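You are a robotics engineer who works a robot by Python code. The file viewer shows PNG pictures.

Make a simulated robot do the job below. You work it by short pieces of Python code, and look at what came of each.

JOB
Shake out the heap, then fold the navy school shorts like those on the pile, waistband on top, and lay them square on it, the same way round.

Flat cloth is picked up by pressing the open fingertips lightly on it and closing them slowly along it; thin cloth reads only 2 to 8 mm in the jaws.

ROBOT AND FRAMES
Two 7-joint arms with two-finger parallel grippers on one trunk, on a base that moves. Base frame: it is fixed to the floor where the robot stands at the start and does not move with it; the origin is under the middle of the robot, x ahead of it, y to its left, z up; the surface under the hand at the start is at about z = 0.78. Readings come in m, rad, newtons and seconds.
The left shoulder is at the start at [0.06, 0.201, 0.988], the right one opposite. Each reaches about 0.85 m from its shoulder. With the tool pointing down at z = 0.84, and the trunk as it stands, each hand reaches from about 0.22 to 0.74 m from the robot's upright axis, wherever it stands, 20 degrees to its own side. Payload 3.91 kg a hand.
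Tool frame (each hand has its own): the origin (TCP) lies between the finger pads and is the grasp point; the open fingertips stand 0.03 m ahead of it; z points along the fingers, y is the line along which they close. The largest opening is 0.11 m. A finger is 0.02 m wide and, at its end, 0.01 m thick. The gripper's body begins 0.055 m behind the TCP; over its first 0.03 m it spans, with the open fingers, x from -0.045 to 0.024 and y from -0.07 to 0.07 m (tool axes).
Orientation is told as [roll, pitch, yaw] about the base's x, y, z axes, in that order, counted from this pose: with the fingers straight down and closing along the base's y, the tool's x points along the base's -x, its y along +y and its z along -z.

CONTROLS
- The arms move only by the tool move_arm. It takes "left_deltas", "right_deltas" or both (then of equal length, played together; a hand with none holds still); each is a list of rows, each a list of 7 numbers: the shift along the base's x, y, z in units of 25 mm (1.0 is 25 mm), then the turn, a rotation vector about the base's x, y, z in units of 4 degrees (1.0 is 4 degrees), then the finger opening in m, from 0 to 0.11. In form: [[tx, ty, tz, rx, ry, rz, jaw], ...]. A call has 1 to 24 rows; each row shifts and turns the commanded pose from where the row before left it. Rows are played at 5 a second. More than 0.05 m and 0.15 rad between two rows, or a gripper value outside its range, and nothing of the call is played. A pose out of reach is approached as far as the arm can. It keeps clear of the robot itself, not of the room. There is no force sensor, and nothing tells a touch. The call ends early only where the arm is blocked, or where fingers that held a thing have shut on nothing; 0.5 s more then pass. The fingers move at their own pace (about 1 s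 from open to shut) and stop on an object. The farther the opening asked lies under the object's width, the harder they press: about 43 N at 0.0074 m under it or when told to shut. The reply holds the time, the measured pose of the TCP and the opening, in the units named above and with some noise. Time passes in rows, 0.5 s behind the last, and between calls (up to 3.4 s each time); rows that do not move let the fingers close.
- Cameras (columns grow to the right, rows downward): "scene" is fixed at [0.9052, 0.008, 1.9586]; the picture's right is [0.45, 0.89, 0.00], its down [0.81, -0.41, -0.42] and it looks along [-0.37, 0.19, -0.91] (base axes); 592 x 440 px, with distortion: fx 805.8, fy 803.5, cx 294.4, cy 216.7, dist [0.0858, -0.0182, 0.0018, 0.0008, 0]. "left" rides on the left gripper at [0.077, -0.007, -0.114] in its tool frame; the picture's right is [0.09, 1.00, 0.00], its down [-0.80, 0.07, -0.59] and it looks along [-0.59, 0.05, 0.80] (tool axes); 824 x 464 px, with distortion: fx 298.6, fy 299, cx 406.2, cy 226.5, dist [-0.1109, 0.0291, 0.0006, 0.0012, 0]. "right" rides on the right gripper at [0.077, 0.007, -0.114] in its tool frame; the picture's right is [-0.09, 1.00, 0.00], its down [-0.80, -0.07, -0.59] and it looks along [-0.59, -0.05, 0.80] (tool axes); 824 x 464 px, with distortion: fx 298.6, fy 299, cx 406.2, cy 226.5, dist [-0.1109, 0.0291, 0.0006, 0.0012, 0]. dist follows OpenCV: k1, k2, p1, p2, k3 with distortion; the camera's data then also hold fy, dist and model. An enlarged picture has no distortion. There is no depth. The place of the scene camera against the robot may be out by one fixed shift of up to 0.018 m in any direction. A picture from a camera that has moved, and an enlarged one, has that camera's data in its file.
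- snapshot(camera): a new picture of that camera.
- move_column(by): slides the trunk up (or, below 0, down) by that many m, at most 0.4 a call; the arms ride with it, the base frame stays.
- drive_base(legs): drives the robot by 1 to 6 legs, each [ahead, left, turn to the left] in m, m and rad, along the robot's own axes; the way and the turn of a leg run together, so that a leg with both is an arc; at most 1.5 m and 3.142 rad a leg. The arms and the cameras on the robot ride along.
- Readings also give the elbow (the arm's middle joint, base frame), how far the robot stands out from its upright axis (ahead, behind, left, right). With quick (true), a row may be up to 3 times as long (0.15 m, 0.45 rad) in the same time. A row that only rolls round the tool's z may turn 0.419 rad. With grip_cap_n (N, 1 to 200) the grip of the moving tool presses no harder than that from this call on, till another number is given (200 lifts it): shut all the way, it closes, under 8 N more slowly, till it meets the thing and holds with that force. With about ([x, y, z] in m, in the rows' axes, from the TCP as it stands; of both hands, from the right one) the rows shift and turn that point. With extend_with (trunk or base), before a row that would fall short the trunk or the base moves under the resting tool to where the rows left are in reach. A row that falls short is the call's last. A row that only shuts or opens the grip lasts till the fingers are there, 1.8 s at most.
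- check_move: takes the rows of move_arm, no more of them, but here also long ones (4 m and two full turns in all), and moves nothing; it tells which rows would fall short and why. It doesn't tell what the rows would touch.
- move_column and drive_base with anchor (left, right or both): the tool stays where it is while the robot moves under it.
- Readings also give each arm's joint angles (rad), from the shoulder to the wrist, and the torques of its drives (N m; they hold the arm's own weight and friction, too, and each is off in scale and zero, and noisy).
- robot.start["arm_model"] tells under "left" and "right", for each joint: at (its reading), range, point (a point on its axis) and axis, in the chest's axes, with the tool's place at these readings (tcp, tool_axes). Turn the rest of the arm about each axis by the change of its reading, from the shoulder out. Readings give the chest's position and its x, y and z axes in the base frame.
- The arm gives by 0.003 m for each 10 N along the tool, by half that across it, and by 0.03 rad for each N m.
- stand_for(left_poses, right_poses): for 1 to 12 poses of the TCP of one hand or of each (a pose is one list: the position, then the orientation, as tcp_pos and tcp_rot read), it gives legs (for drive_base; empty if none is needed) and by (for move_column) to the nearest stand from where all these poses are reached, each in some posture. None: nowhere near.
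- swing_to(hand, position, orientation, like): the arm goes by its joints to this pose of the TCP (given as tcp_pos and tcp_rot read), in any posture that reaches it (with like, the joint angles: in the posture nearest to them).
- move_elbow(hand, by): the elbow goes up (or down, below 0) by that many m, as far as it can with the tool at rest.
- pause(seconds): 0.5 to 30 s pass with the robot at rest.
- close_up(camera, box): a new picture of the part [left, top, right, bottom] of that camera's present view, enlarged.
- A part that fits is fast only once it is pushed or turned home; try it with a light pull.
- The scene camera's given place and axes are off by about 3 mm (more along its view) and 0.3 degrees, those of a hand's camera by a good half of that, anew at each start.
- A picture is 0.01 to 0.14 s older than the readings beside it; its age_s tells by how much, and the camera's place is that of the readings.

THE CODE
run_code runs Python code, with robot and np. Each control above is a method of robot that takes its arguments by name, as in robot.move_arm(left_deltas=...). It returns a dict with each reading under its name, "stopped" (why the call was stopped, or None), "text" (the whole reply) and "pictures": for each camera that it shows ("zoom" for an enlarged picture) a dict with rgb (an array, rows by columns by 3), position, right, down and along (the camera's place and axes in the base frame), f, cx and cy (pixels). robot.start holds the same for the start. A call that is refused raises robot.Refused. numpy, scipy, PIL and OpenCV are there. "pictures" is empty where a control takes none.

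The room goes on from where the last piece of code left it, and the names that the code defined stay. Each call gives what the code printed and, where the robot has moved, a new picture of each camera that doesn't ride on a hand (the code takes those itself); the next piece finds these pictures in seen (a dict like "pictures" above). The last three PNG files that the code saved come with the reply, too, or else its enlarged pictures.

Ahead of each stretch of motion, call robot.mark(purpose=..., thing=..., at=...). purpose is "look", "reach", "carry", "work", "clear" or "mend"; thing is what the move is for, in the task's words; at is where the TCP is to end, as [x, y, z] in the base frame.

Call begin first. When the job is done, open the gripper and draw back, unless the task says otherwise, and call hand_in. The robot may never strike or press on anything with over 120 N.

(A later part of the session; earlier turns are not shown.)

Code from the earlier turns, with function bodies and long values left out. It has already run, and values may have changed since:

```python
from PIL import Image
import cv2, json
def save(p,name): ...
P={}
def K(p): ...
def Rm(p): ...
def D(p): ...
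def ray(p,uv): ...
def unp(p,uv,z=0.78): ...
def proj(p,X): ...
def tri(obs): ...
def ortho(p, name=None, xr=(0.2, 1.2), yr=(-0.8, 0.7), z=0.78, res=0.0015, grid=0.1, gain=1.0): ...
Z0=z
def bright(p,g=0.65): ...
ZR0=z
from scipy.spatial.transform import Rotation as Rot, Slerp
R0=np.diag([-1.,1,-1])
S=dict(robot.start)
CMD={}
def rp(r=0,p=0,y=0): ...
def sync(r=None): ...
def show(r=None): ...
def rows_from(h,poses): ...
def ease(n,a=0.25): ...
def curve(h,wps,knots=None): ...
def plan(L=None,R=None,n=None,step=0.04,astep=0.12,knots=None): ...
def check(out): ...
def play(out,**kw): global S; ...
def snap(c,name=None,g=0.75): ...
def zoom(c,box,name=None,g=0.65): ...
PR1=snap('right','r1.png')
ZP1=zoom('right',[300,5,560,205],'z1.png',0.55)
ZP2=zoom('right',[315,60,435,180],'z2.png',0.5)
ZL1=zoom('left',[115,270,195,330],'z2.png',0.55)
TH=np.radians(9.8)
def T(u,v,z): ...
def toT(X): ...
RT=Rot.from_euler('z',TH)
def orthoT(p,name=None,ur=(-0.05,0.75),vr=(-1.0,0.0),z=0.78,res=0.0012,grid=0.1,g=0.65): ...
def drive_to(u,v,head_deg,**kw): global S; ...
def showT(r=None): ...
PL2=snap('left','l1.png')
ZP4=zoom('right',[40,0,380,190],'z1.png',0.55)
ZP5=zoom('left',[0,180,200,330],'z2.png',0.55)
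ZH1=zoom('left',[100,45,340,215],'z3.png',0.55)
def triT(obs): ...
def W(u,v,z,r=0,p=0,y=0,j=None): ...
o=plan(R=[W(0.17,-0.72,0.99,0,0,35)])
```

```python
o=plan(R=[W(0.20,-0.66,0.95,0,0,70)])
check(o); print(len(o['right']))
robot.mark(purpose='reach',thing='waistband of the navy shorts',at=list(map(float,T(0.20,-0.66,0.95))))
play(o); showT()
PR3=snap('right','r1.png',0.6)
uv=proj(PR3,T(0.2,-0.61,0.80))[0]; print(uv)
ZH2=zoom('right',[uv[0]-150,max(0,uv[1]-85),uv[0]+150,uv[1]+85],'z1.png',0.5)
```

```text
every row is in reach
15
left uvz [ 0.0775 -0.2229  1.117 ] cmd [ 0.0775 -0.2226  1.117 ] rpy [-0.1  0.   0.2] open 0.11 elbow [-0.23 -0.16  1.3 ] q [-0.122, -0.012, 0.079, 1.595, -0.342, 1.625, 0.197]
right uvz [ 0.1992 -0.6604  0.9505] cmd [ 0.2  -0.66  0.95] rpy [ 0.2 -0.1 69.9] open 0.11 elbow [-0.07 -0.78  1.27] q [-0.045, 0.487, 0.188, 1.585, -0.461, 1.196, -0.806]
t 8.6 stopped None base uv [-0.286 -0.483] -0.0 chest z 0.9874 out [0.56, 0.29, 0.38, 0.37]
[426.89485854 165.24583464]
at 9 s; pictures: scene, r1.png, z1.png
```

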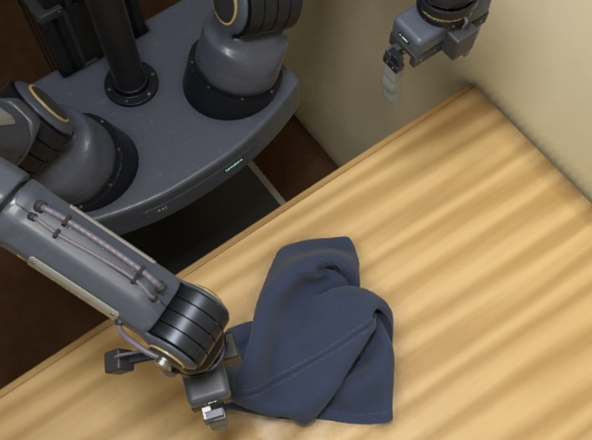

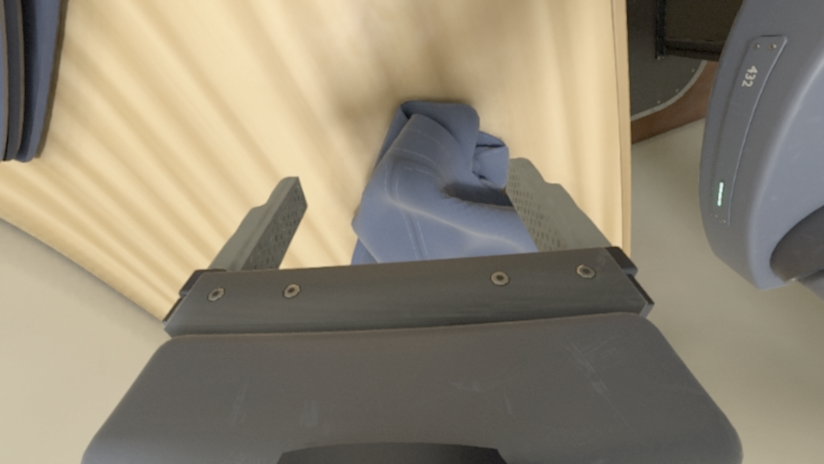

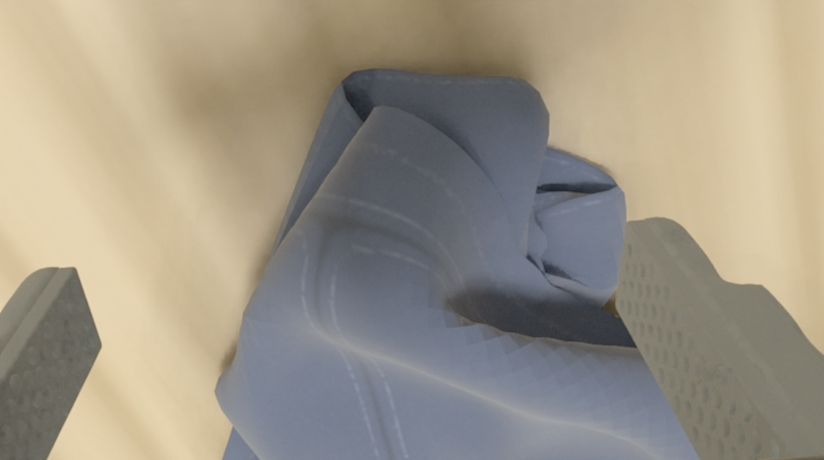

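```python
def enh(p,name,lo=None,hi=None):
    im=np.asarray(p['rgb']).astype(np.uint8)
    g=cv2.cvtColor(im,cv2.COLOR_RGB2LAB); 
    L=cv2.GaussianBlur(g[...,0],(0,0),1.0).astype(float); m=im[...,2].astype(int)>im[...,0].astype(int)+5
    lo=lo or np.percentile(L[m],1); hi=hi or np.percentile(L[m],99.8)
    L2=np.clip((L-lo)/(hi-lo),0,1)*200+15
    L2=L2+1.5*(L2-cv2.GaussianBlur(L2,(0,0),6))
    g[...,0]=np.where(m,np.clip(L2,0,255),g[...,0])
    Image.fromarray(cv2.cvtColor(g,cv2.COLOR_LAB2RGB)).save(name)
ZH3=zoom('right',[380,90,530,210]); enh(ZH3,'z1.png')
ZH4=zoom('right',[440,110,540,200]); enh(ZH4,'z2.png')
enh(Z0,'z3.png')
```

```text
at 9 s; pictures: z1.png, z2.png, z3.png
```

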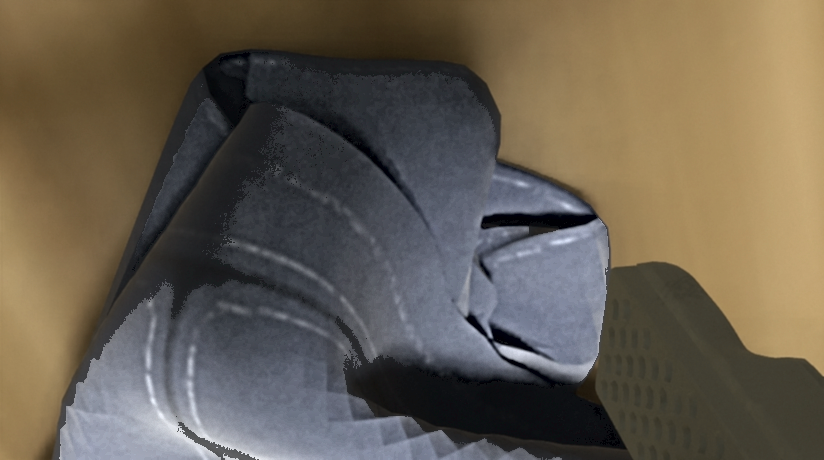

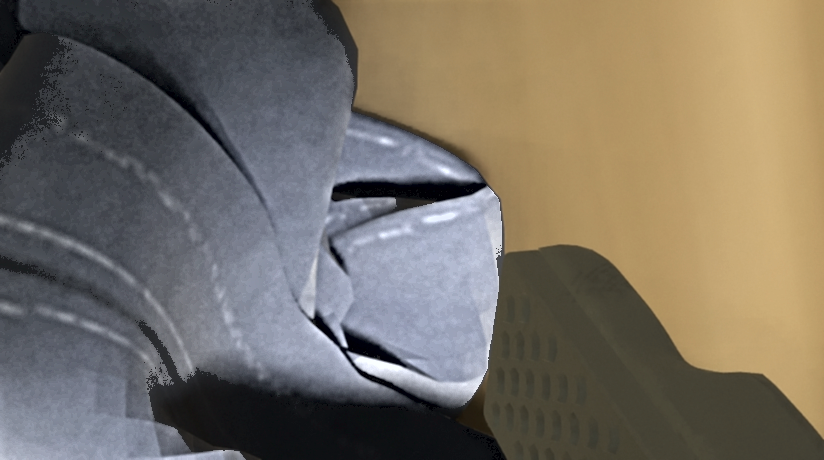

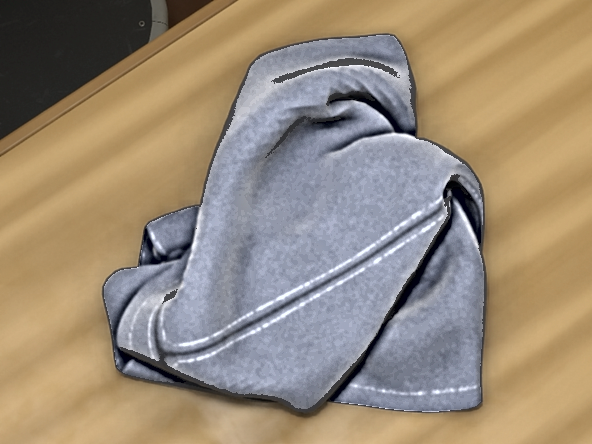

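```python
# tip of waistband arch
print('tip',triT([(ZH3,(255,103)),(Z0,(118,345))]))
print('tip3',triT([(ZH3,(255,103)),(Z0,(118,345)),(ZR0,(160,340))]))
print('seam corner',triT([(ZH3,(152,305)),(Z0,(167,362))]))
print('under corner',triT([(ZH3,(206,68)),(Z0,(117,369)),(ZR0,(150,337))]))
print('under corner hands',triT([(ZH3,(206,68)),(ZR0,(150,337))]))
print('small corner',triT([(ZH3,(600,217)),(Z0,(146,224)),(ZH1,(243,156))]))
print('small corner hands',triT([(ZH3,(600,217)),(ZH1,(243,156))]))
print('flap corner',triT([(ZH3,(470,68)),(Z0,(108,276)),(ZH1,(165,184)),(ZR0,(180,263))]))
print('far fold',triT([(ZH2,(217,388)),(Z0,(312,414))]))
print('near corner hands',triT([(ZR0,(503,58)),(ZH1,(485,54))]),triT([(ZR0,(503,58)),(ZH1,(485,54)),(Z0,(258,55))]))
print('near corner2 hands',triT([(ZR0,(666,104)),(ZH1,(678,168))]),triT([(ZR0,(666,104)),(ZH1,(678,168)),(Z0,(394,36))]))
orthoT(ZH2,'o1.png',ur=(0.08,0.36),vr=(-0.72,-0.48),res=0.0004,grid=0.02,z=0.82,g=0.5)
orthoT(Z0,'o2.png',ur=(0.08,0.36),vr=(-0.72,-0.48),res=0.0004,grid=0.02,z=0.82,g=0.5)
```

```text
tip (array([ 0.1912, -0.6608,  0.802 ]), [[-2.7, -1.9], [0.4, -1.0]])
tip3 (array([ 0.1914, -0.662 ,  0.8043]), [[-5.3, -3.7], [-1.2, -0.5], [2.4, -0.5]])
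seam corner (array([ 0.2281, -0.6408,  0.8366]), [[-8.6, -5.3], [1.1, -3.2]])
under corner (array([ 0.2007, -0.6696,  0.7857]), [[-5.7, -2.9], [0.7, -2.0], [-0.1, -0.2]])
under corner hands (array([ 0.1994, -0.6693,  0.7879]), [[-0.3, -1.7], [0.5, 0.0]])
small corner (array([ 0.1252, -0.5948,  0.7937]), [[-7.9, 1.9], [-2.3, -2.6], [1.9, 1.0]])
small corner hands (array([ 0.1239, -0.5949,  0.7948]), [[-1.8, 1.3], [-0.6, -1.0]])
flap corner (array([ 0.1421, -0.642 ,  0.7943]), [[3.7, 7.0], [-4.9, 0.5], [7.1, -3.6], [-0.3, 6.0]])
far fold (array([ 0.3086, -0.5762,  0.7862]), [[-3.4, -2.0], [0.8, -2.4]])
near corner hands (array([ 0.0593, -0.4488,  0.7867]), [[-0.9, 4.5], [0.4, -4.8]]) (array([ 0.0614, -0.4479,  0.7842]), [[-2.7, 6.8], [5.3, -0.7], [-3.4, -2.3]])
near corner2 hands (array([ 0.1087, -0.3515,  0.7876]), [[-0.3, 1.3], [0.3, -1.3]]) (array([ 0.1113, -0.3511,  0.7841]), [[-6.0, 3.8], [3.0, 2.0], [-1.8, -3.6]])
at 9 s; pictures: o1.png, o2.png
```

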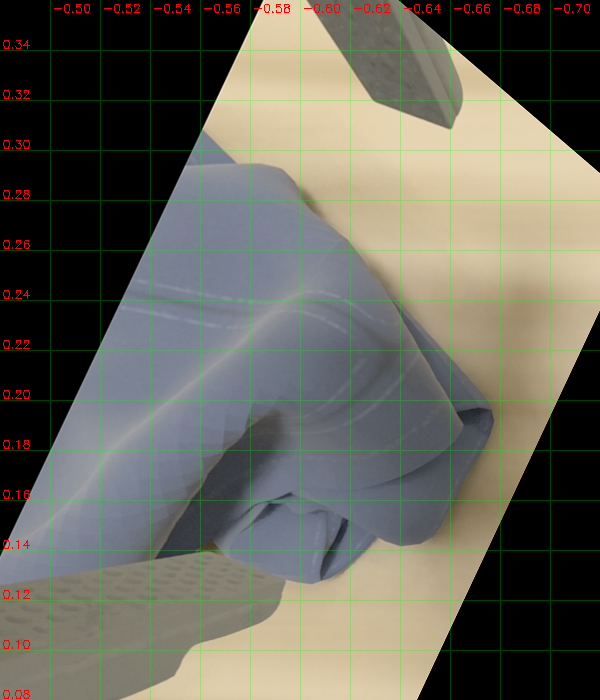

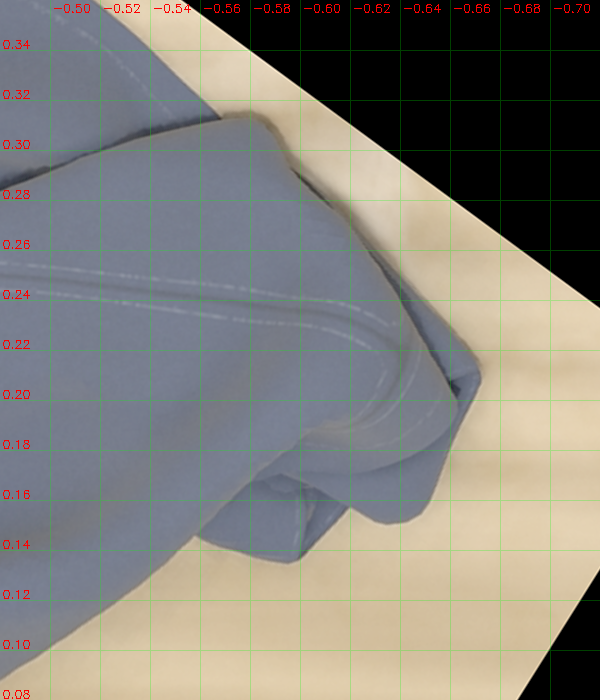

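```python
def jaws(targets,n=5,**kw):
    out={}
    for h,j in targets.items():
        p,R,j0=CMD[h]; out[h]=[(p,R,float(x)) for x in np.linspace(j0,j,n+1)[1:]]
    return play(out,**kw)
g=W(0.211,-0.635,0.834,0,0,45,0.07)
o=plan(R=[W(0.211,-0.637,0.885,0,0,47,0.07),g],step=0.025)
robot.mark(purpose='reach',thing='waistband of the navy shorts',at=list(map(float,g[0])))
play(o); snap('right','r0.png',0.6)
jaws({'right':0.0},n=6); showT()
snap('right','r1.png',0.6)
```

```text
left uvz [ 0.0775 -0.2227  1.1169] cmd [ 0.0775 -0.2226  1.117 ] rpy [-0.1  0.   0.2] open 0.11 elbow [-0.23 -0.16  1.3 ] q [-0.122, -0.012, 0.079, 1.595, -0.342, 1.625, 0.197]
right uvz [ 0.2101 -0.635   0.8344] cmd [ 0.211 -0.635  0.834] rpy [ 0.2  0.  45.1] open 0.005 elbow [-0.01 -0.75  1.24] q [-0.106, 0.712, 0.051, 1.655, -0.49, 0.892, -0.309]
t 19.4 stopped None base uv [-0.286 -0.483] -0.0 chest z 0.9874 out [0.55, 0.29, 0.39, 0.33]
at 19 s; pictures: scene, r0.png, r1.png
```

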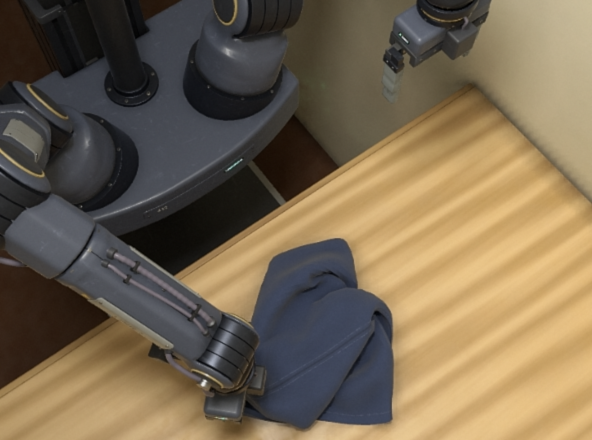

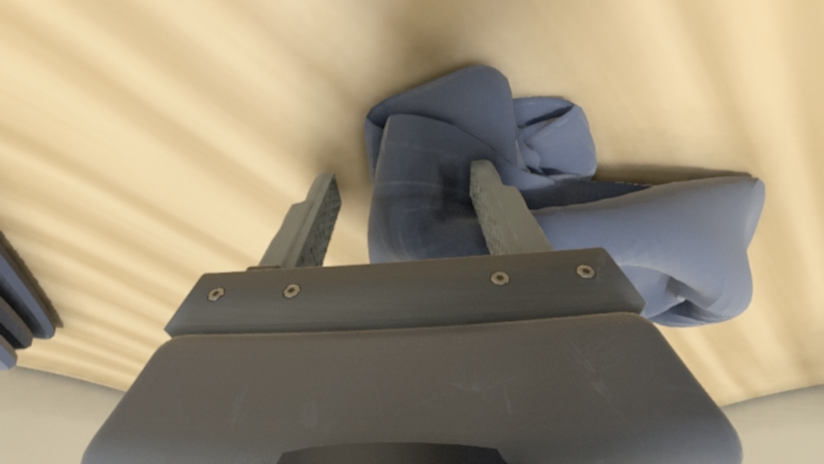

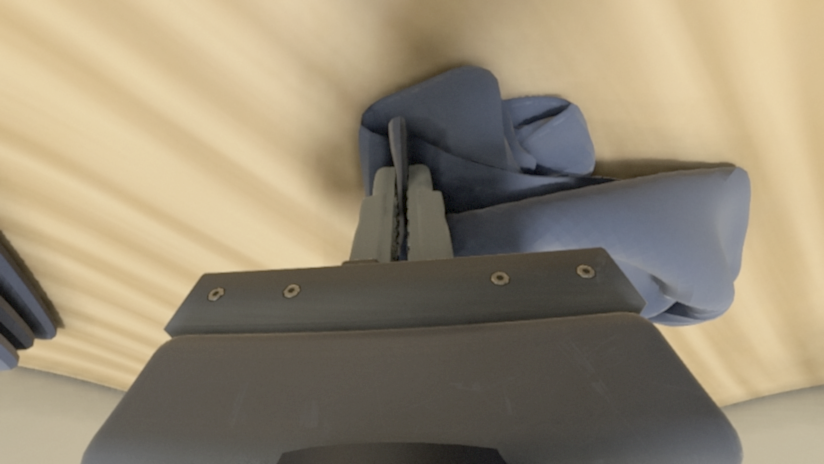

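```python
def Wt(u,v,z,yaw=0,tilt=0,head=0,j=None):
    # tool spun by yaw about the vertical, then its fingers leaned by tilt toward heading 'head' (table frame)
    ax=Rot.from_euler('z',head,degrees=True).apply([0,-1,0])
    return (T(u,v,z),RT*Rot.from_rotvec(ax*np.radians(tilt))*rp(0,0,yaw),j)
g=Wt(0.24,-0.52,1.39,90,55,20)
o=plan(R=[Wt(0.215,-0.60,0.98,55,8,20),g],step=0.035)
print(len(o['right'])); check(o)
```

```text
21
every row is in reach
at 19 s; pictures: scene
```

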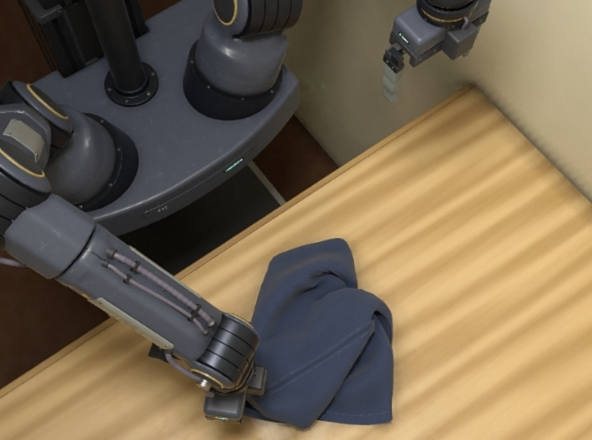

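```python
g=Wt(0.26,-0.50,1.39,175,55,15)
o=plan(R=[Wt(0.215,-0.60,0.98,70,6,15),g],step=0.04,astep=0.14)
print(len(o['right'])); r=check(o)
```

```text
22
every row is in reach
at 19 s; pictures: scene
```

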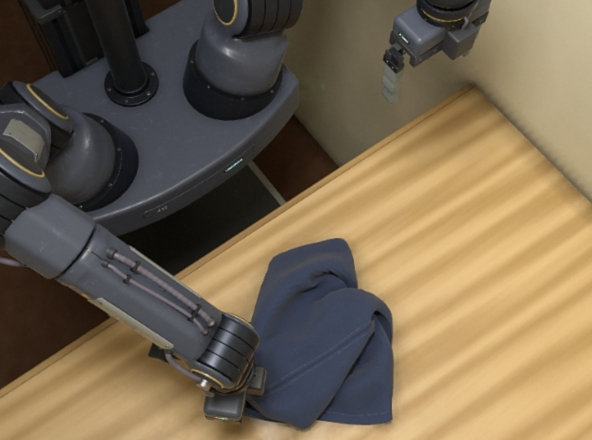

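```python
robot.mark(purpose='work',thing='lift the heap to shake it out',at=list(map(float,g[0])))
play(o); showT()
PR4=snap('right','r1.png',0.6); PL4=snap('left','l1.png',0.6)
```

```text
left uvz [ 0.0775 -0.2224  1.1169] cmd [ 0.0775 -0.2226  1.117 ] rpy [-0.1  0.   0.2] open 0.11 elbow [-0.23 -0.16  1.3 ] q [-0.122, -0.012, 0.079, 1.595, -0.342, 1.625, 0.197]
right uvz [ 0.2586 -0.5001  1.3904] cmd [ 0.26 -0.5   1.39] rpy [-26.   50.2 162.7] open 0.005 elbow [-0.08 -0.69  1.29] q [-0.595, 0.557, 0.503, 0.529, -0.956, 1.436, -2.487]
t 25.0 stopped None base uv [-0.286 -0.483] -0.0 chest z 0.9874 out [0.58, 0.29, 0.39, 0.3]
at 25 s; pictures: scene, r1.png, l1.png
```

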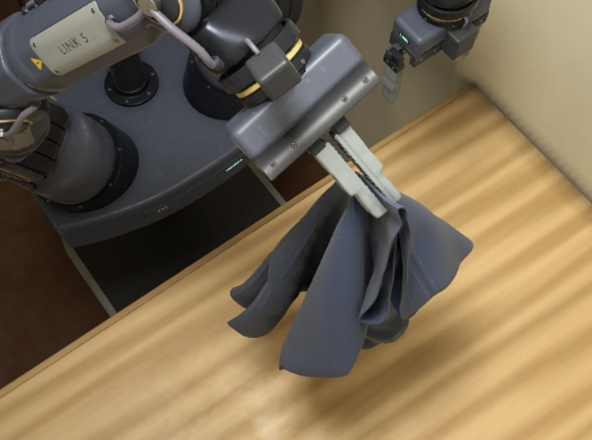

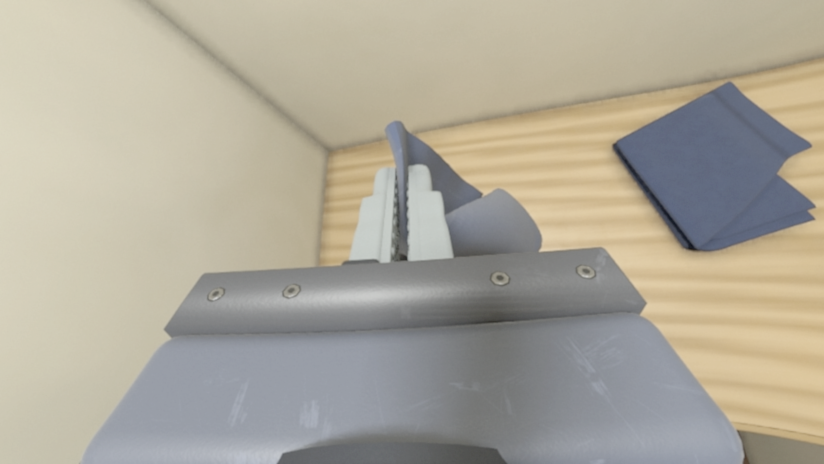

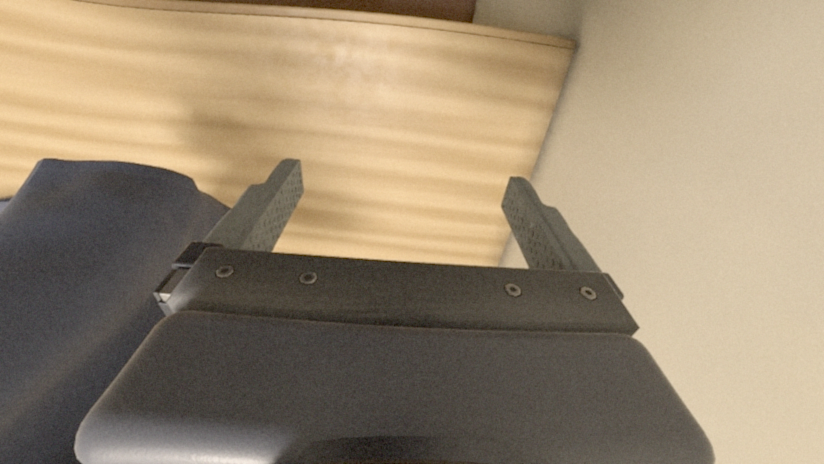

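```python
ZS1=zoom('scene',[215,165,495,390],'z1.png',0.5)
ZS2=zoom('scene',[330,180,490,340],'z2.png',0.45)
ZP6=zoom('right',[590,65,824,265],'z3.png',0.55)
```

```text
at 29 s; pictures: z1.png, z2.png, z3.png
```

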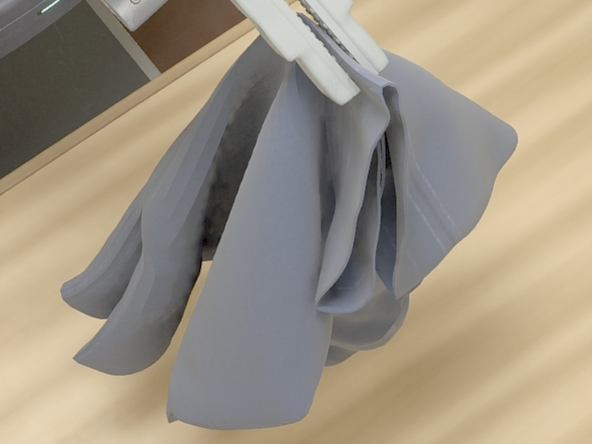

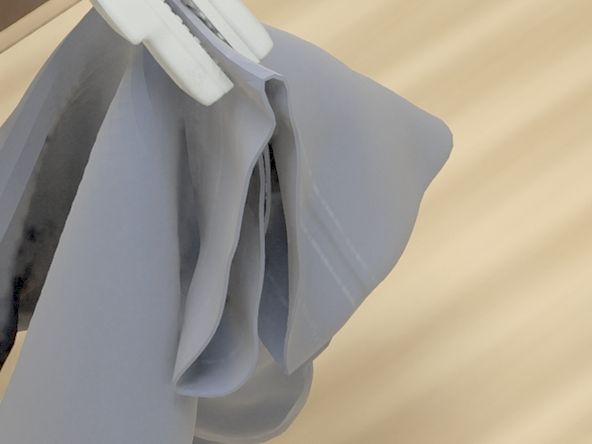

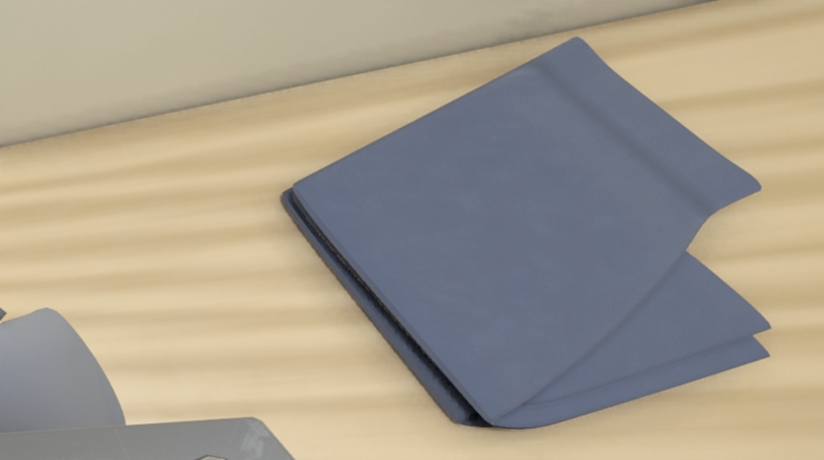

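```python
top,e=tri([(ZS2,(272,78)),(PR4,(396,123))]); print('top',toT(top),e)
def sph(p,uv,c,r):
    d=ray(p,uv)[0]; o=np.array(p['position']); b=d@(c-o); q=b*b-((c-o)@(c-o)-r*r); return o+d*(b+np.sqrt(q))
c1=sph(ZS2,(288,372),top,0.19); c2=sph(ZS2,(175,385),top,0.19); print(toT(c1),toT(c2))
print('pile',triT([(ZP1,(402,444)),(ZP4,(568,414)),(ZP6,(578,37))]),triT([(ZP1,(260,371)),(ZP4,(299,275)),(ZP6,(761,187))]),triT([(ZP1,(634,310)),(ZP4,(777,256)),(ZP6,(294,185))]),triT([(ZP1,(414,70)),(ZP6,(493,420))]),sep='\n')
gR=Wt(0.22,-0.56,1.39,175+65,55,80)
gL=Wt(0.235,-0.37,1.19,-90,80,-90,0.05)
o=plan(R=[gR],L=[Wt(0.16,-0.27,1.14,-45,35,-70,0.08),gL],step=0.04,astep=0.12)
print(len(o['right'])); r=check(o)
```

```text
top [ 0.30360374 -0.49638841  1.39781194] [array([-2.4,  2.1]), array([-1.8,  0. ])]
[ 0.33965478 -0.48908271  1.21140661] [ 0.31981089 -0.52346241  1.21045046]
pile
(array([ 0.68  , -1.0439,  0.8173]), [[-0.3, 1.0], [2.9, -0.6], [2.5, 0.8]])
(array([ 0.5018, -1.1148,  0.8172]), [[0.1, 0.8], [6.1, 2.0], [3.8, 3.0]])
(array([ 0.5747, -0.799 ,  0.8186]), [[-1.1, 1.6], [3.0, -1.4], [1.3, 0.4]])
(array([ 0.3218, -0.9017,  0.8139]), [[-0.7, 2.3], [-1.3, 1.1]])
21
right hand would fall short: row 13, 14, 15, 16, 17 (row 13: joint 7 at its end (1 is at the shoulder); short by 0.004 m and 0.07 rad; the last pose is in reach with the trunk moved by 0.1 m; with extend_with the robot looks for a place from which the rows are in reach)
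at 32 s; pictures: scene
```

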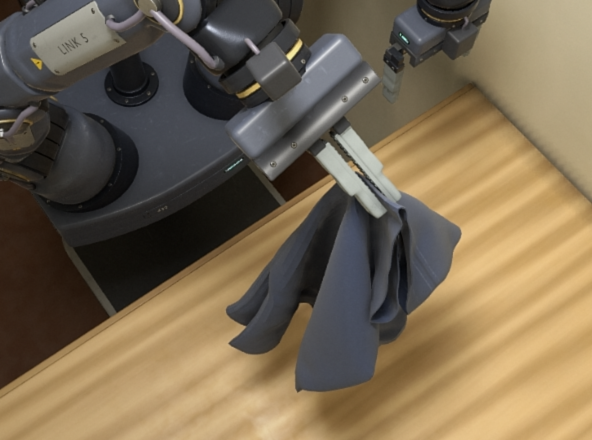

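```python
for (u,v,z,turn,tilt) in [(0.18,-0.56,1.39,55,55),(0.18,-0.56,1.39,65,70),(0.2,-0.5,1.39,65,65),(0.15,-0.52,1.39,60,60),(0.22,-0.5,1.39,70,75),(0.15,-0.5,1.39,70,75)]:
    gR=Wt(u,v,z,175+turn,tilt,15+turn)
    print((u,v,z,turn,tilt),end=' '); check(plan(R=[gR]))
for (u,v,z,hd,tilt) in [(0.25,-0.37,1.2,-100,80),(0.27,-0.37,1.2,-115,80),(0.22,-0.45,1.2,-115,75),(0.22,-0.45,1.2,-105,90)]:
    gL=Wt(u,v,z,hd,tilt,hd,0.05)
    print((u,v,z,hd,tilt),end=' '); check(plan(L=[gL]))
```

```text
(0.18, -0.56, 1.39, 55, 55) right hand would fall short: row 9, 10 (row 9: joint 7 at its end (1 is at the shoulder); short by 0.007 m and 0.07 rad; another posture of the arm reaches the last pose; with extend_with the robot looks for a place from which the rows are in reach)
(0.18, -0.56, 1.39, 65, 70) right hand would fall short: row 11, 12 (row 11: joint 3, 7 at its end (1 is at the shoulder); short by 0.006 m and 0.07 rad; another posture of the arm reaches the last pose; with extend_with the robot looks for a place from which the rows are in reach)
(0.2, -0.5, 1.39, 65, 65) right hand would fall short: row 10, 11 (row 10: joint 7 at its end (1 is at the shoulder); short by 0.006 m and 0.105 rad; another posture of the arm reaches the last pose; with extend_with the robot looks for a place from which the rows are in reach)
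(0.15, -0.52, 1.39, 60, 60) every row is in reach
(0.22, -0.5, 1.39, 70, 75) right hand would fall short: row 10, 11, 12 (row 10: joint 7 at its end (1 is at the shoulder); short by 0.003 m and 0.087 rad; another posture of the arm reaches the last pose; with extend_with the robot looks for a place from which the rows are in reach)
(0.15, -0.5, 1.39, 70, 75) every row is in reach
(0.25, -0.37, 1.2, -100, 80) every row is in reach
(0.27, -0.37, 1.2, -115, 80) every row is in reach
(0.22, -0.45, 1.2, -115, 75) every row is in reach
(0.22, -0.45, 1.2, -105, 90) every row is in reach
at 32 s; pictures: scene
```

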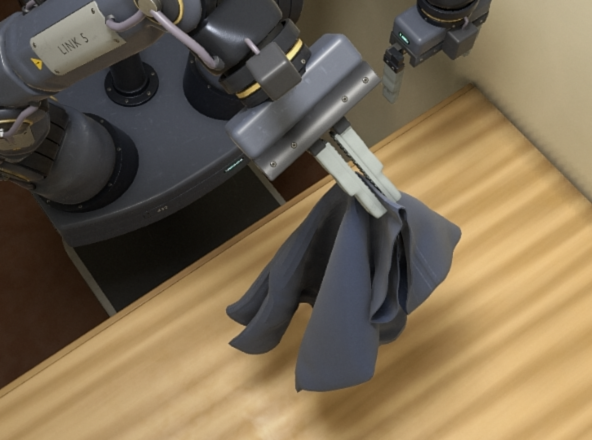

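```python
gR=Wt(0.13,-0.56,1.39,175+60,60,75)
gL=Wt(0.17,-0.385,1.19,-102,75,-102,0.05)
o=plan(R=[gR],L=[Wt(0.13,-0.28,1.14,-55,32,-95,0.08),gL],step=0.04,astep=0.12)
print(len(o['right'])); r=check(o)
```

```text
23
every row is in reach
at 32 s; pictures: scene
```

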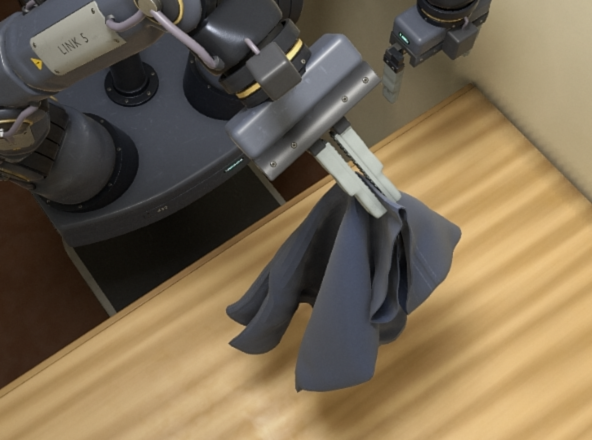

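```python
def part(o,a,b): return {h:o[h][a:b] for h in o}
robot.mark(purpose='reach',thing='waistband corner of the navy shorts',at=list(map(float,gL[0])))
play(part(o,0,15)); showT()
if toT(S['left_elbow'])[1]<-0.13 and not S['stopped']:
    play(part(o,15,None)); showT()
PL5=snap('left','l1.png',0.6); PR5=snap('right','r1.png',0.6)
```

```text
left uvz [ 0.1462 -0.3121  1.1547] cmd [ 0.1462 -0.3116  1.1544] rpy [-23.8 -43.6 -60.8] open 0.0691 elbow [-0.16 -0.16  1.3 ] q [0.073, 0.201, 0.061, 1.384, 0.483, 1.607, -1.229]
right uvz [ 0.1701 -0.5426  1.3903] cmd [ 0.1705 -0.5413  1.39  ] rpy [ -30.    52.6 -159.1] open 0.005 elbow [-0.1  -0.82  1.27] q [0.223, 0.407, 1.393, 0.853, -0.527, 1.414, -3.009]
t 35.4 stopped None base uv [-0.286 -0.483] -0.0 chest z 0.9874 out [0.5, 0.29, 0.38, 0.41]
left uvz [ 0.1691 -0.385   1.1907] cmd [ 0.17  -0.385  1.19 ] rpy [  -0.5  -74.8 -101.4] open 0.0512 elbow [-0.1  -0.16  1.28] q [0.124, 0.382, 0.197, 1.328, 0.871, 1.637, -1.693]
right uvz [ 0.1291 -0.5604  1.3905] cmd [ 0.13 -0.56  1.39] rpy [ -30.7   54.2 -141.2] open 0.005 elbow [-0.01 -0.82  1.21] q [0.244, 0.71, 2.114, 0.836, -0.949, 1.724, -3.007]
t 38.1 stopped None base uv [-0.286 -0.483] -0.0 chest z 0.9876 out [0.54, 0.29, 0.39, 0.42]
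at 38 s; pictures: scene, l1.png, r1.png
```

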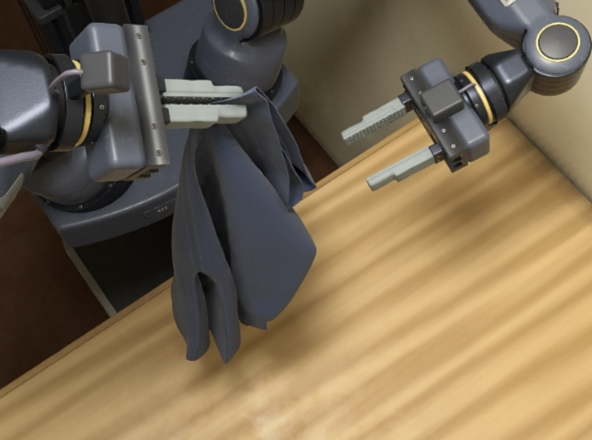

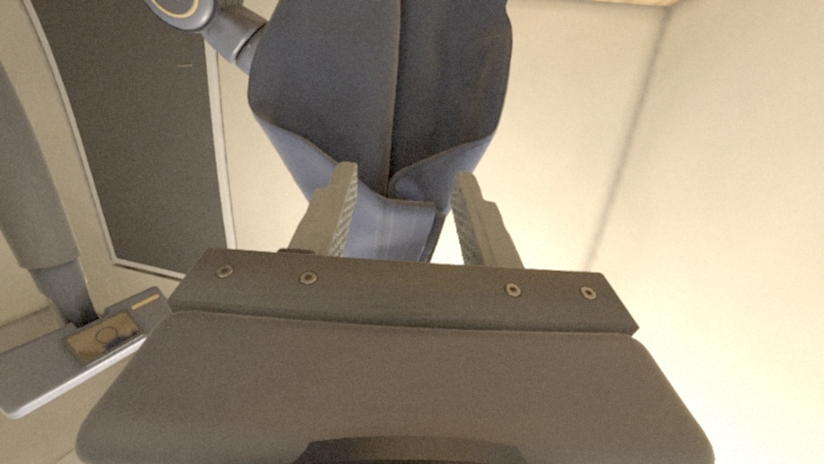

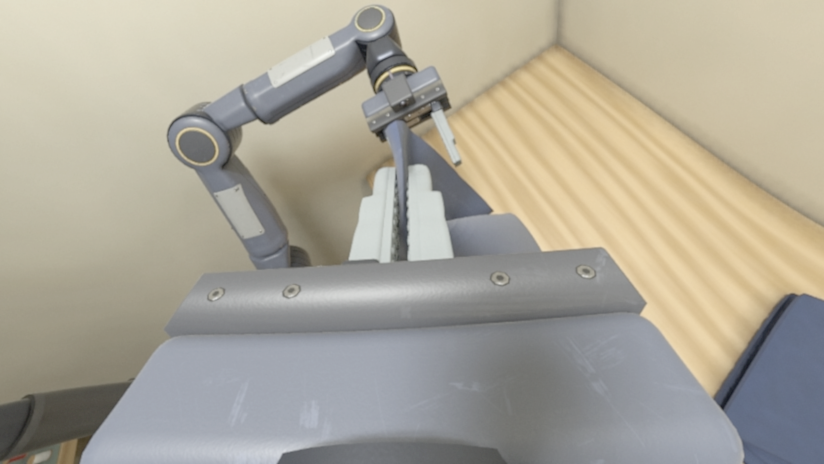

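```python
ZS3=zoom('scene',[210,75,400,235],'z1.png',0.45)
ZL3=zoom('left',[230,60,570,270],'z2.png',0.6)
PL5=snap('left','l1.png',0.6)
```

```text
at 43 s; pictures: z1.png, z2.png, l1.png
```

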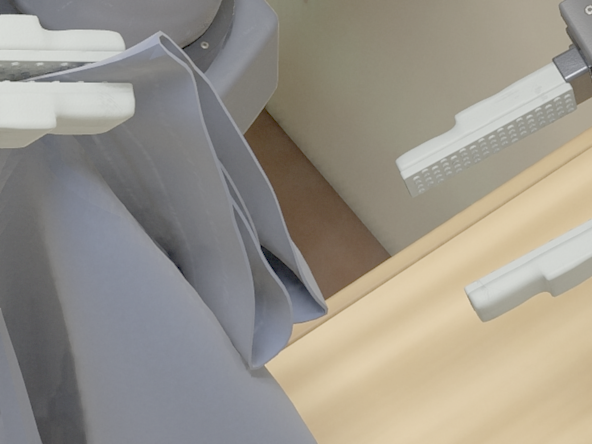

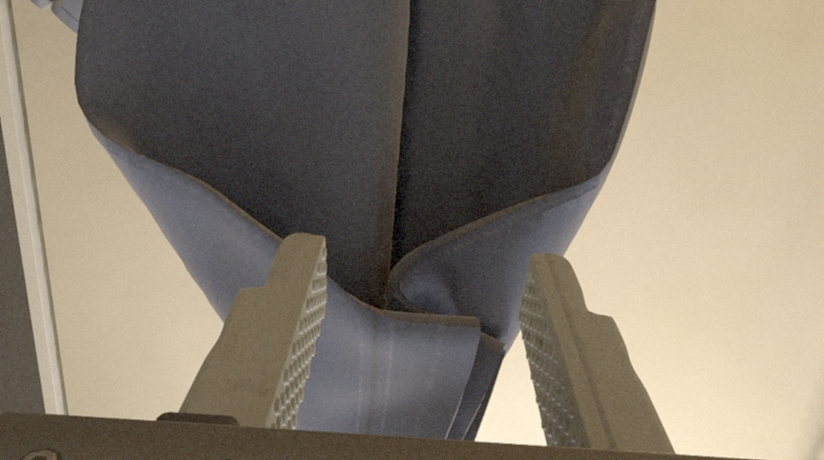

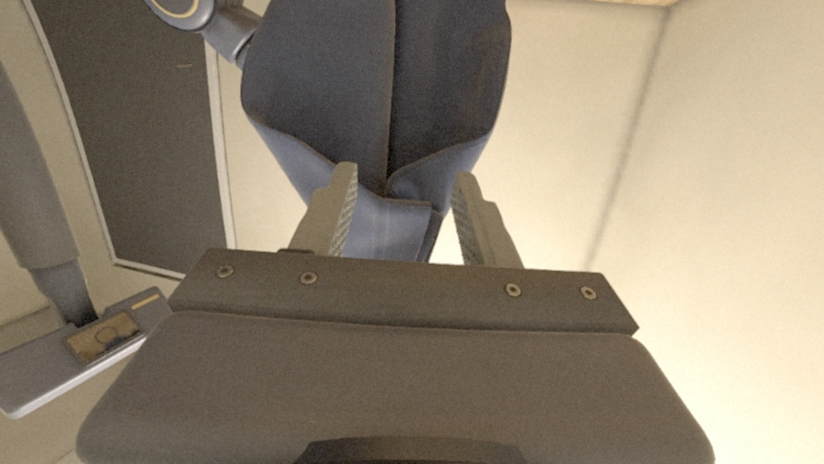

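```python
print('near',triT([(ZL3,(479,318)),(ZS3,(326,313))]))
print('far',triT([(ZL3,(504,346)),(ZS3,(253,371))]))
def epi(pa,uva,pb,name=None,rng=(0.08,0.45),im=None,col=(255,0,0)):
    d=ray(pa,uva)[0]; ts=np.arange(rng[0],rng[1],0.01); X=np.array(pa['position'])+ts[:,None]*d
    uv=proj(pb,X); im=np.ascontiguousarray(bright(pb,0.45)) if im is None else im
    for t,q in zip(ts,uv):
        cv2.circle(im,(int(q[0]),int(q[1])),1,col,-1)
        if int(round(t*100))%4==0: cv2.putText(im,'%d'%round(t*100),(int(q[0]),int(q[1])-4),0,0.35,col,1)
    if name: Image.fromarray(im).save(name)
    return im
im=epi(ZL3,(479,318),ZS3); im=epi(ZL3,(430,314),ZS3,im=im,col=(0,255,0)); im=epi(ZL3,(380,310),ZS3,im=im,col=(255,255,0)); epi(ZL3,(450,435),ZS3,'z1.png',im=im,col=(255,0,255))
# scene offset check with the left finger tips
pL=np.array(S['left_tcp_pos']); RL=Rot.from_euler('xyz',S['left_tcp_rot']).as_matrix()@R0
for sx in (-1,1):
    for sy in (-1,1):
        X=pL+RL@np.array([sx*0.01,sy*0.0256,0.03]); print(sx,sy,proj(ZS3,X).round(1),proj(ZL3,X).round(1))
```

```text
near (array([ 0.1753, -0.4762,  1.2091]), [[5.7, -1.9], [-2.3, -5.6]])
far (array([ 0.1861, -0.5186,  1.2322]), [[7.4, -2.2], [-4.0, -8.7]])
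-1 -1 [[397.7 169.9]] [[331.1 302.7]]
-1 1 [[455.4 274.5]] [[517.5 316.8]]
1 -1 [[406.8 189.4]] [[330.7 234.2]]
1 1 [[463.5 292.3]] [[531.2 250.6]]
at 43 s; pictures: z1.png
```

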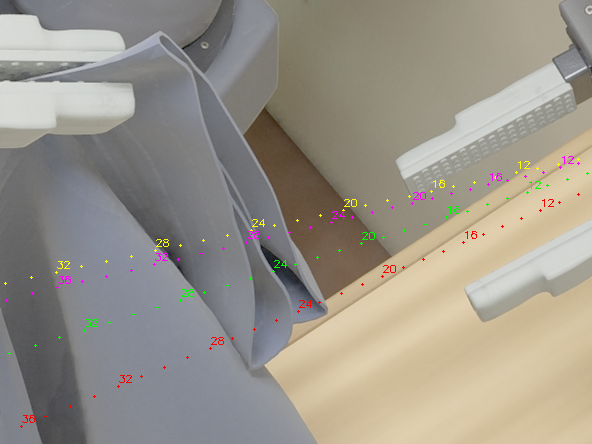

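```python
cn=T(0.175,-0.476,1.209)
d=ray(ZL3,(380,310))[0]; oL=np.array(ZL3['position'])
for r_ in (0.04,0.045,0.05): print(r_,toT(sph(ZL3,(380,310),cn,r_)).round(4))
hd=-135; dv=np.array([np.cos(np.radians(hd)),np.sin(np.radians(hd))])
pre=np.array([0.175,-0.476])-dv*0.055
gL=Wt(pre[0],pre[1],1.226,hd,82,hd,0.036)
o=plan(L=[gL],step=0.03); check(o)
robot.mark(purpose='reach',thing='waistband corner of the navy shorts',at=list(map(float,gL[0])))
play(o); showT()
PL6=snap('left','l1.png',0.6)
ZL4=zoom('left',[280,100,540,270],'z2.png',0.6)
ZS4=zoom('scene',[240,110,400,235],'z1.png',0.45)
```

```text
0.04 [ 0.1352 -0.477   1.2125]
0.045 [ 0.1324 -0.4886  1.2159]
0.05 [ 0.1304 -0.4966  1.2183]
left hand would fall short: row 6, 7 (row 6: joint 6 at its end (1 is at the shoulder); short by 0.003 m and 0.017 rad; the last pose is in reach with the trunk moved by 0.15 m; with extend_with the robot looks for a place from which the rows are in reach)
left uvz [ 0.2079 -0.4307  1.2222] cmd [ 0.2139 -0.4371  1.226 ] rpy [  -2.1  -81.2 -128.7] open 0.036 elbow [ 0.06 -0.19  1.14] q [0.112, 1.018, 1.117, 0.574, 0.314, 1.998, -1.234]
right uvz [ 0.1288 -0.5604  1.3907] cmd [ 0.13 -0.56  1.39] rpy [ -30.6   54.2 -141.2] open 0.005 elbow [-0.01 -0.82  1.21] q [0.246, 0.709, 2.115, 0.838, -0.949, 1.724, -3.005]
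t 47.1 stopped None base uv [-0.286 -0.483] -0.0 chest z 0.9875 out [0.69, 0.29, 0.36, 0.42]
at 48 s; pictures: scene, l1.png, z2.png, z1.png
```

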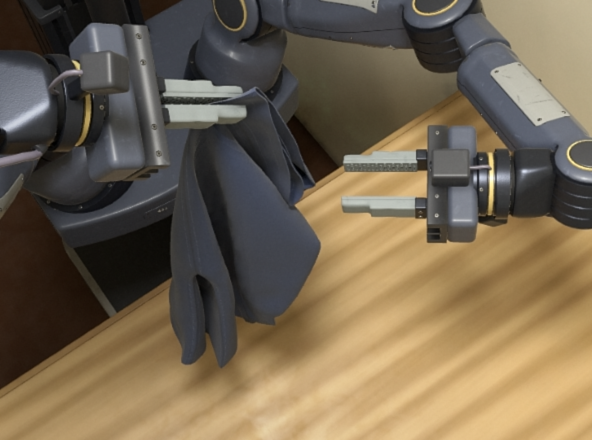

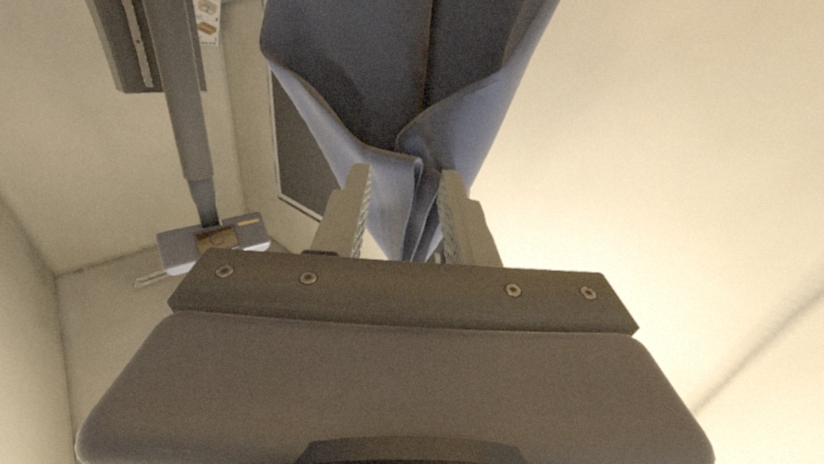

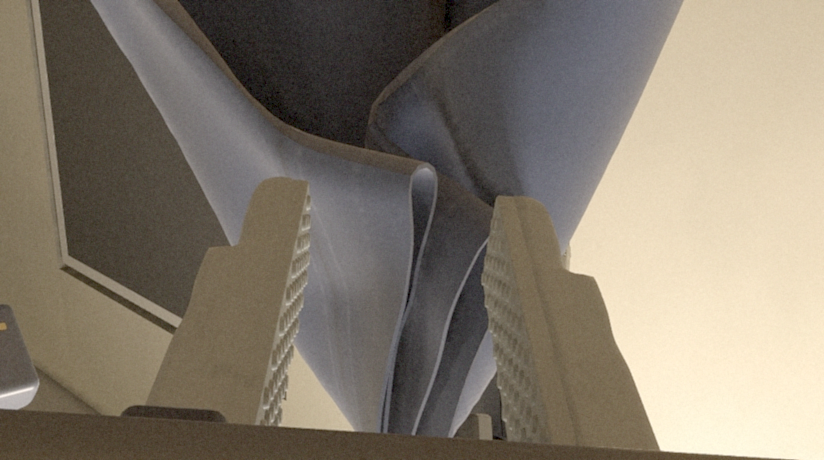

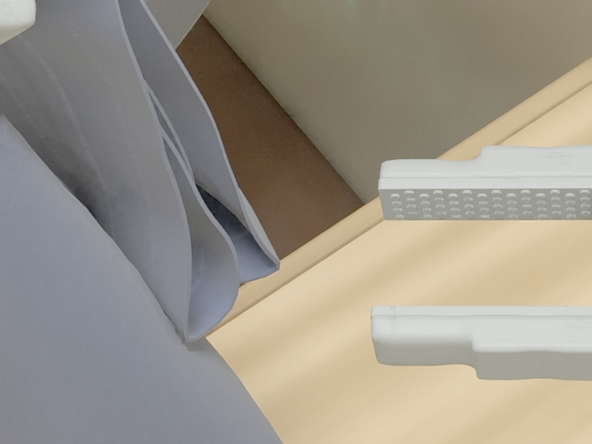

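```python
def synch(h):
    CMD[h]=[np.array(S[h+'_tcp_pos'],float),Rot.from_euler('xyz',S[h+'_tcp_rot']),CMD[h][2]]
synch('left')
_play=play
def play(out,**kw):
    global S
    n=len(next(iter(out.values())))
    nch=int(np.ceil(n/24)); b=np.round(np.linspace(0,n,nch+1)).astype(int)
    for i in range(nch):
        args={h+'_deltas':rows_from(h,out[h][b[i]:b[i+1]]) for h in out}
        r=robot.move_arm(**args,**kw); S=r; bad=bool(r['stopped'])
        for h in out:
            e=out[h][b[i+1]-1]; CMD[h]=[np.array(e[0],float),e[1],e[2]]
            if np.linalg.norm(CMD[h][0]-r[h+'_tcp_pos'])>0.008 or (CMD[h][1]*Rot.from_euler('xyz',r[h+'_tcp_rot']).inv()).magnitude()>0.05: bad=True
        if bad or 'short' in r['text']:
            print('OFF/STOPPED',r['stopped'],r['text'][:600]); sync(r); return False
    return True
def ok(o):
    return 'every row is in reach' in check(o)['text']
print('near',triT([(ZL4,(424,166)),(ZS4,(278,267))]))
print('near hand only',triT([(ZL4,(424,166)),(ZL3,(479,318))]))
print('seam',triT([(ZL4,(287,130)),(ZL3,(380,310))]))
print('far',triT([(ZL4,(497,208)),(ZS4,(190,342))]))
for hd,tl in ((-130,80),(-125,75),(-120,75)):
    gL=Wt(0.168,-0.481,1.226,hd,tl,hd,0.036); print(hd,tl,end=' '); ok(plan(L=[gL],step=0.02))
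```

```text
near (array([ 0.1754, -0.4763,  1.2109]), [[0.0, -0.0], [0.0, -0.1]])
near hand only (array([ 0.1731, -0.4794,  1.2115]), [[0.4, -1.7], [-0.1, 1.1]])
seam (array([ 0.1372, -0.4684,  1.2099]), [[-0.1, 0.3], [-0.0, -0.2]])
far (array([ 0.1806, -0.5117,  1.2245]), [[18.1, -6.2], [0.9, -17.8]])
-130 80 every row is in reach
-125 75 every row is in reach
-120 75 every row is in reach
at 48 s; pictures: scene
```

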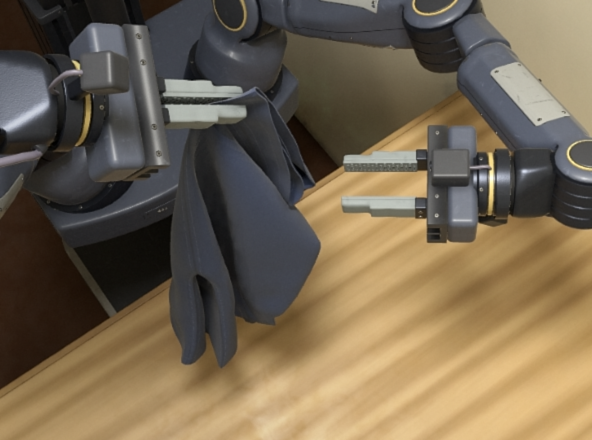

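```python
gL=Wt(0.166,-0.479,1.228,-130,80,-130,0.036)
o=plan(L=[gL],step=0.018)
robot.mark(purpose='reach',thing='waistband corner of the navy shorts',at=list(map(float,gL[0])))
if ok(o) and play(o):
    zoom('left',[280,100,540,270],'z1.png',0.6)
    jaws({'left':0.0},n=4)
showT()
zoom('left',[280,100,540,270],'z2.png',0.6)
zoom('scene',[240,110,400,235],'z3.png',0.45)
```

```text
every row is in reach
left uvz [ 0.1665 -0.4792  1.2276] cmd [ 0.166 -0.479  1.228] rpy [   0.4  -80.1 -130.7] open 0.0028 elbow [ 0.04 -0.17  1.16] q [0.15, 0.927, 1.131, 0.86, 0.335, 1.775, -1.274]
right uvz [ 0.1293 -0.5607  1.3905] cmd [ 0.13 -0.56  1.39] rpy [ -30.7   54.2 -141.2] open 0.005 elbow [-0.01 -0.82  1.21] q [0.244, 0.709, 2.114, 0.836, -0.949, 1.724, -3.005]
t 51.2 stopped None base uv [-0.286 -0.483] -0.0 chest z 0.9875 out [0.64, 0.29, 0.38, 0.42]
at 52 s; pictures: scene, z1.png, z2.png, z3.png
```

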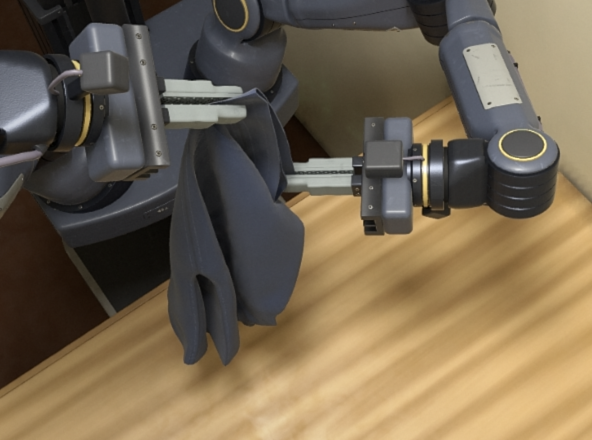

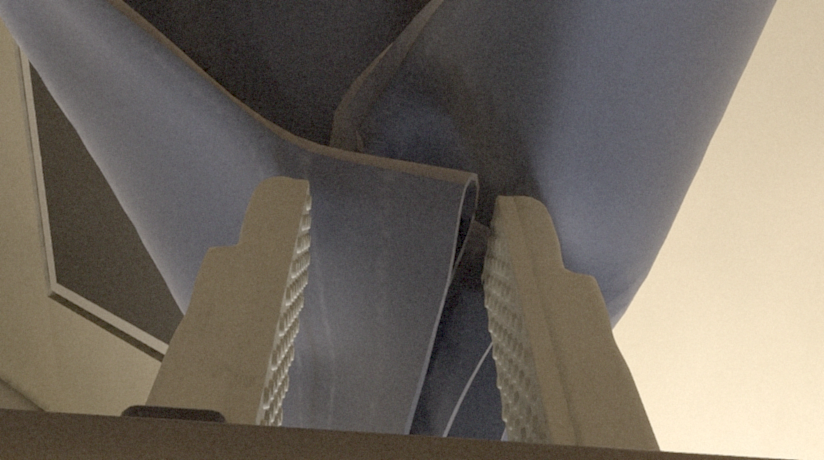

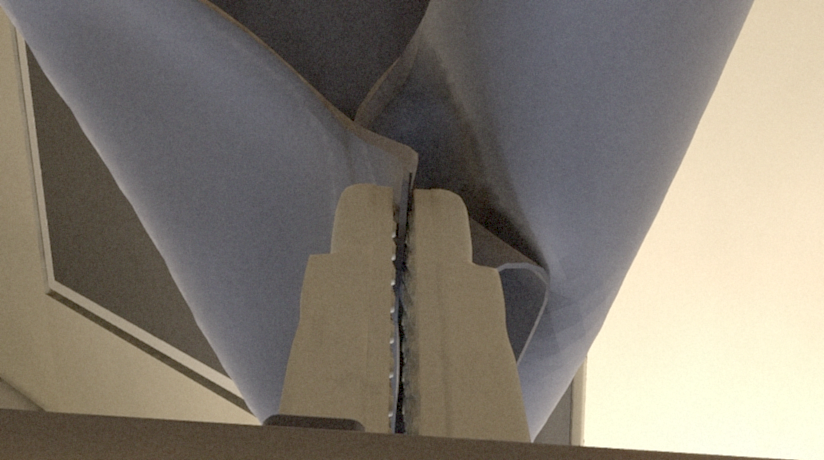

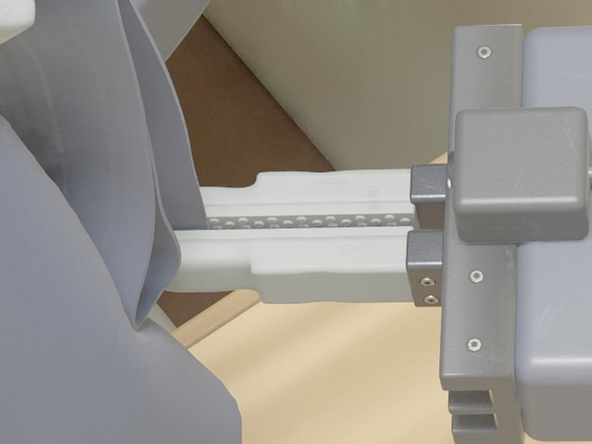

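```python
gL=Wt(0.20,-0.39,1.41,-90,40,-20)
mid=Wt(0.20,-0.425,1.31,-112,52,-85)
o=plan(L=[mid,gL],step=0.035,astep=0.12); print(len(o['left']))
tipR=T(0.137,-0.535,1.375)
print([round(float(np.linalg.norm(p+R.apply([0,0,-0.022])-tipR)),3) for p,R,j in o['left']])
robot.mark(purpose='work',thing='spread the waistband to shake the shorts out',at=list(map(float,gL[0])))
if ok(o): play(o)
showT()
snap('left','l1.png',0.6); snap('right','r1.png',0.6)
```

```text
18
[0.155, 0.153, 0.15, 0.147, 0.144, 0.142, 0.14, 0.139, 0.138, 0.138, 0.139, 0.141, 0.144, 0.148, 0.152, 0.155, 0.158, 0.161]
left hand would fall short: row 17 (row 17: joint 4 at its end (1 is at the shoulder); short by 0.007 m and 0.035 rad; the last pose is in reach with the trunk moved by 0.1 m; with extend_with the robot looks for a place from which the rows are in reach)
left uvz [ 0.1665 -0.4792  1.2276] cmd [ 0.166 -0.479  1.228] rpy [   0.4  -80.1 -130.7] open 0.0028 elbow [ 0.04 -0.17  1.16] q [0.15, 0.927, 1.131, 0.86, 0.335, 1.775, -1.274]
right uvz [ 0.1293 -0.5607  1.3905] cmd [ 0.13 -0.56  1.39] rpy [ -30.7   54.2 -141.2] open 0.005 elbow [-0.01 -0.82  1.21] q [0.244, 0.709, 2.114, 0.836, -0.949, 1.724, -3.005]
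t 51.2 stopped None base uv [-0.286 -0.483] -0.0 chest z 0.9875 out [0.64, 0.29, 0.38, 0.42]
at 52 s; pictures: scene, l1.png, r1.png
```

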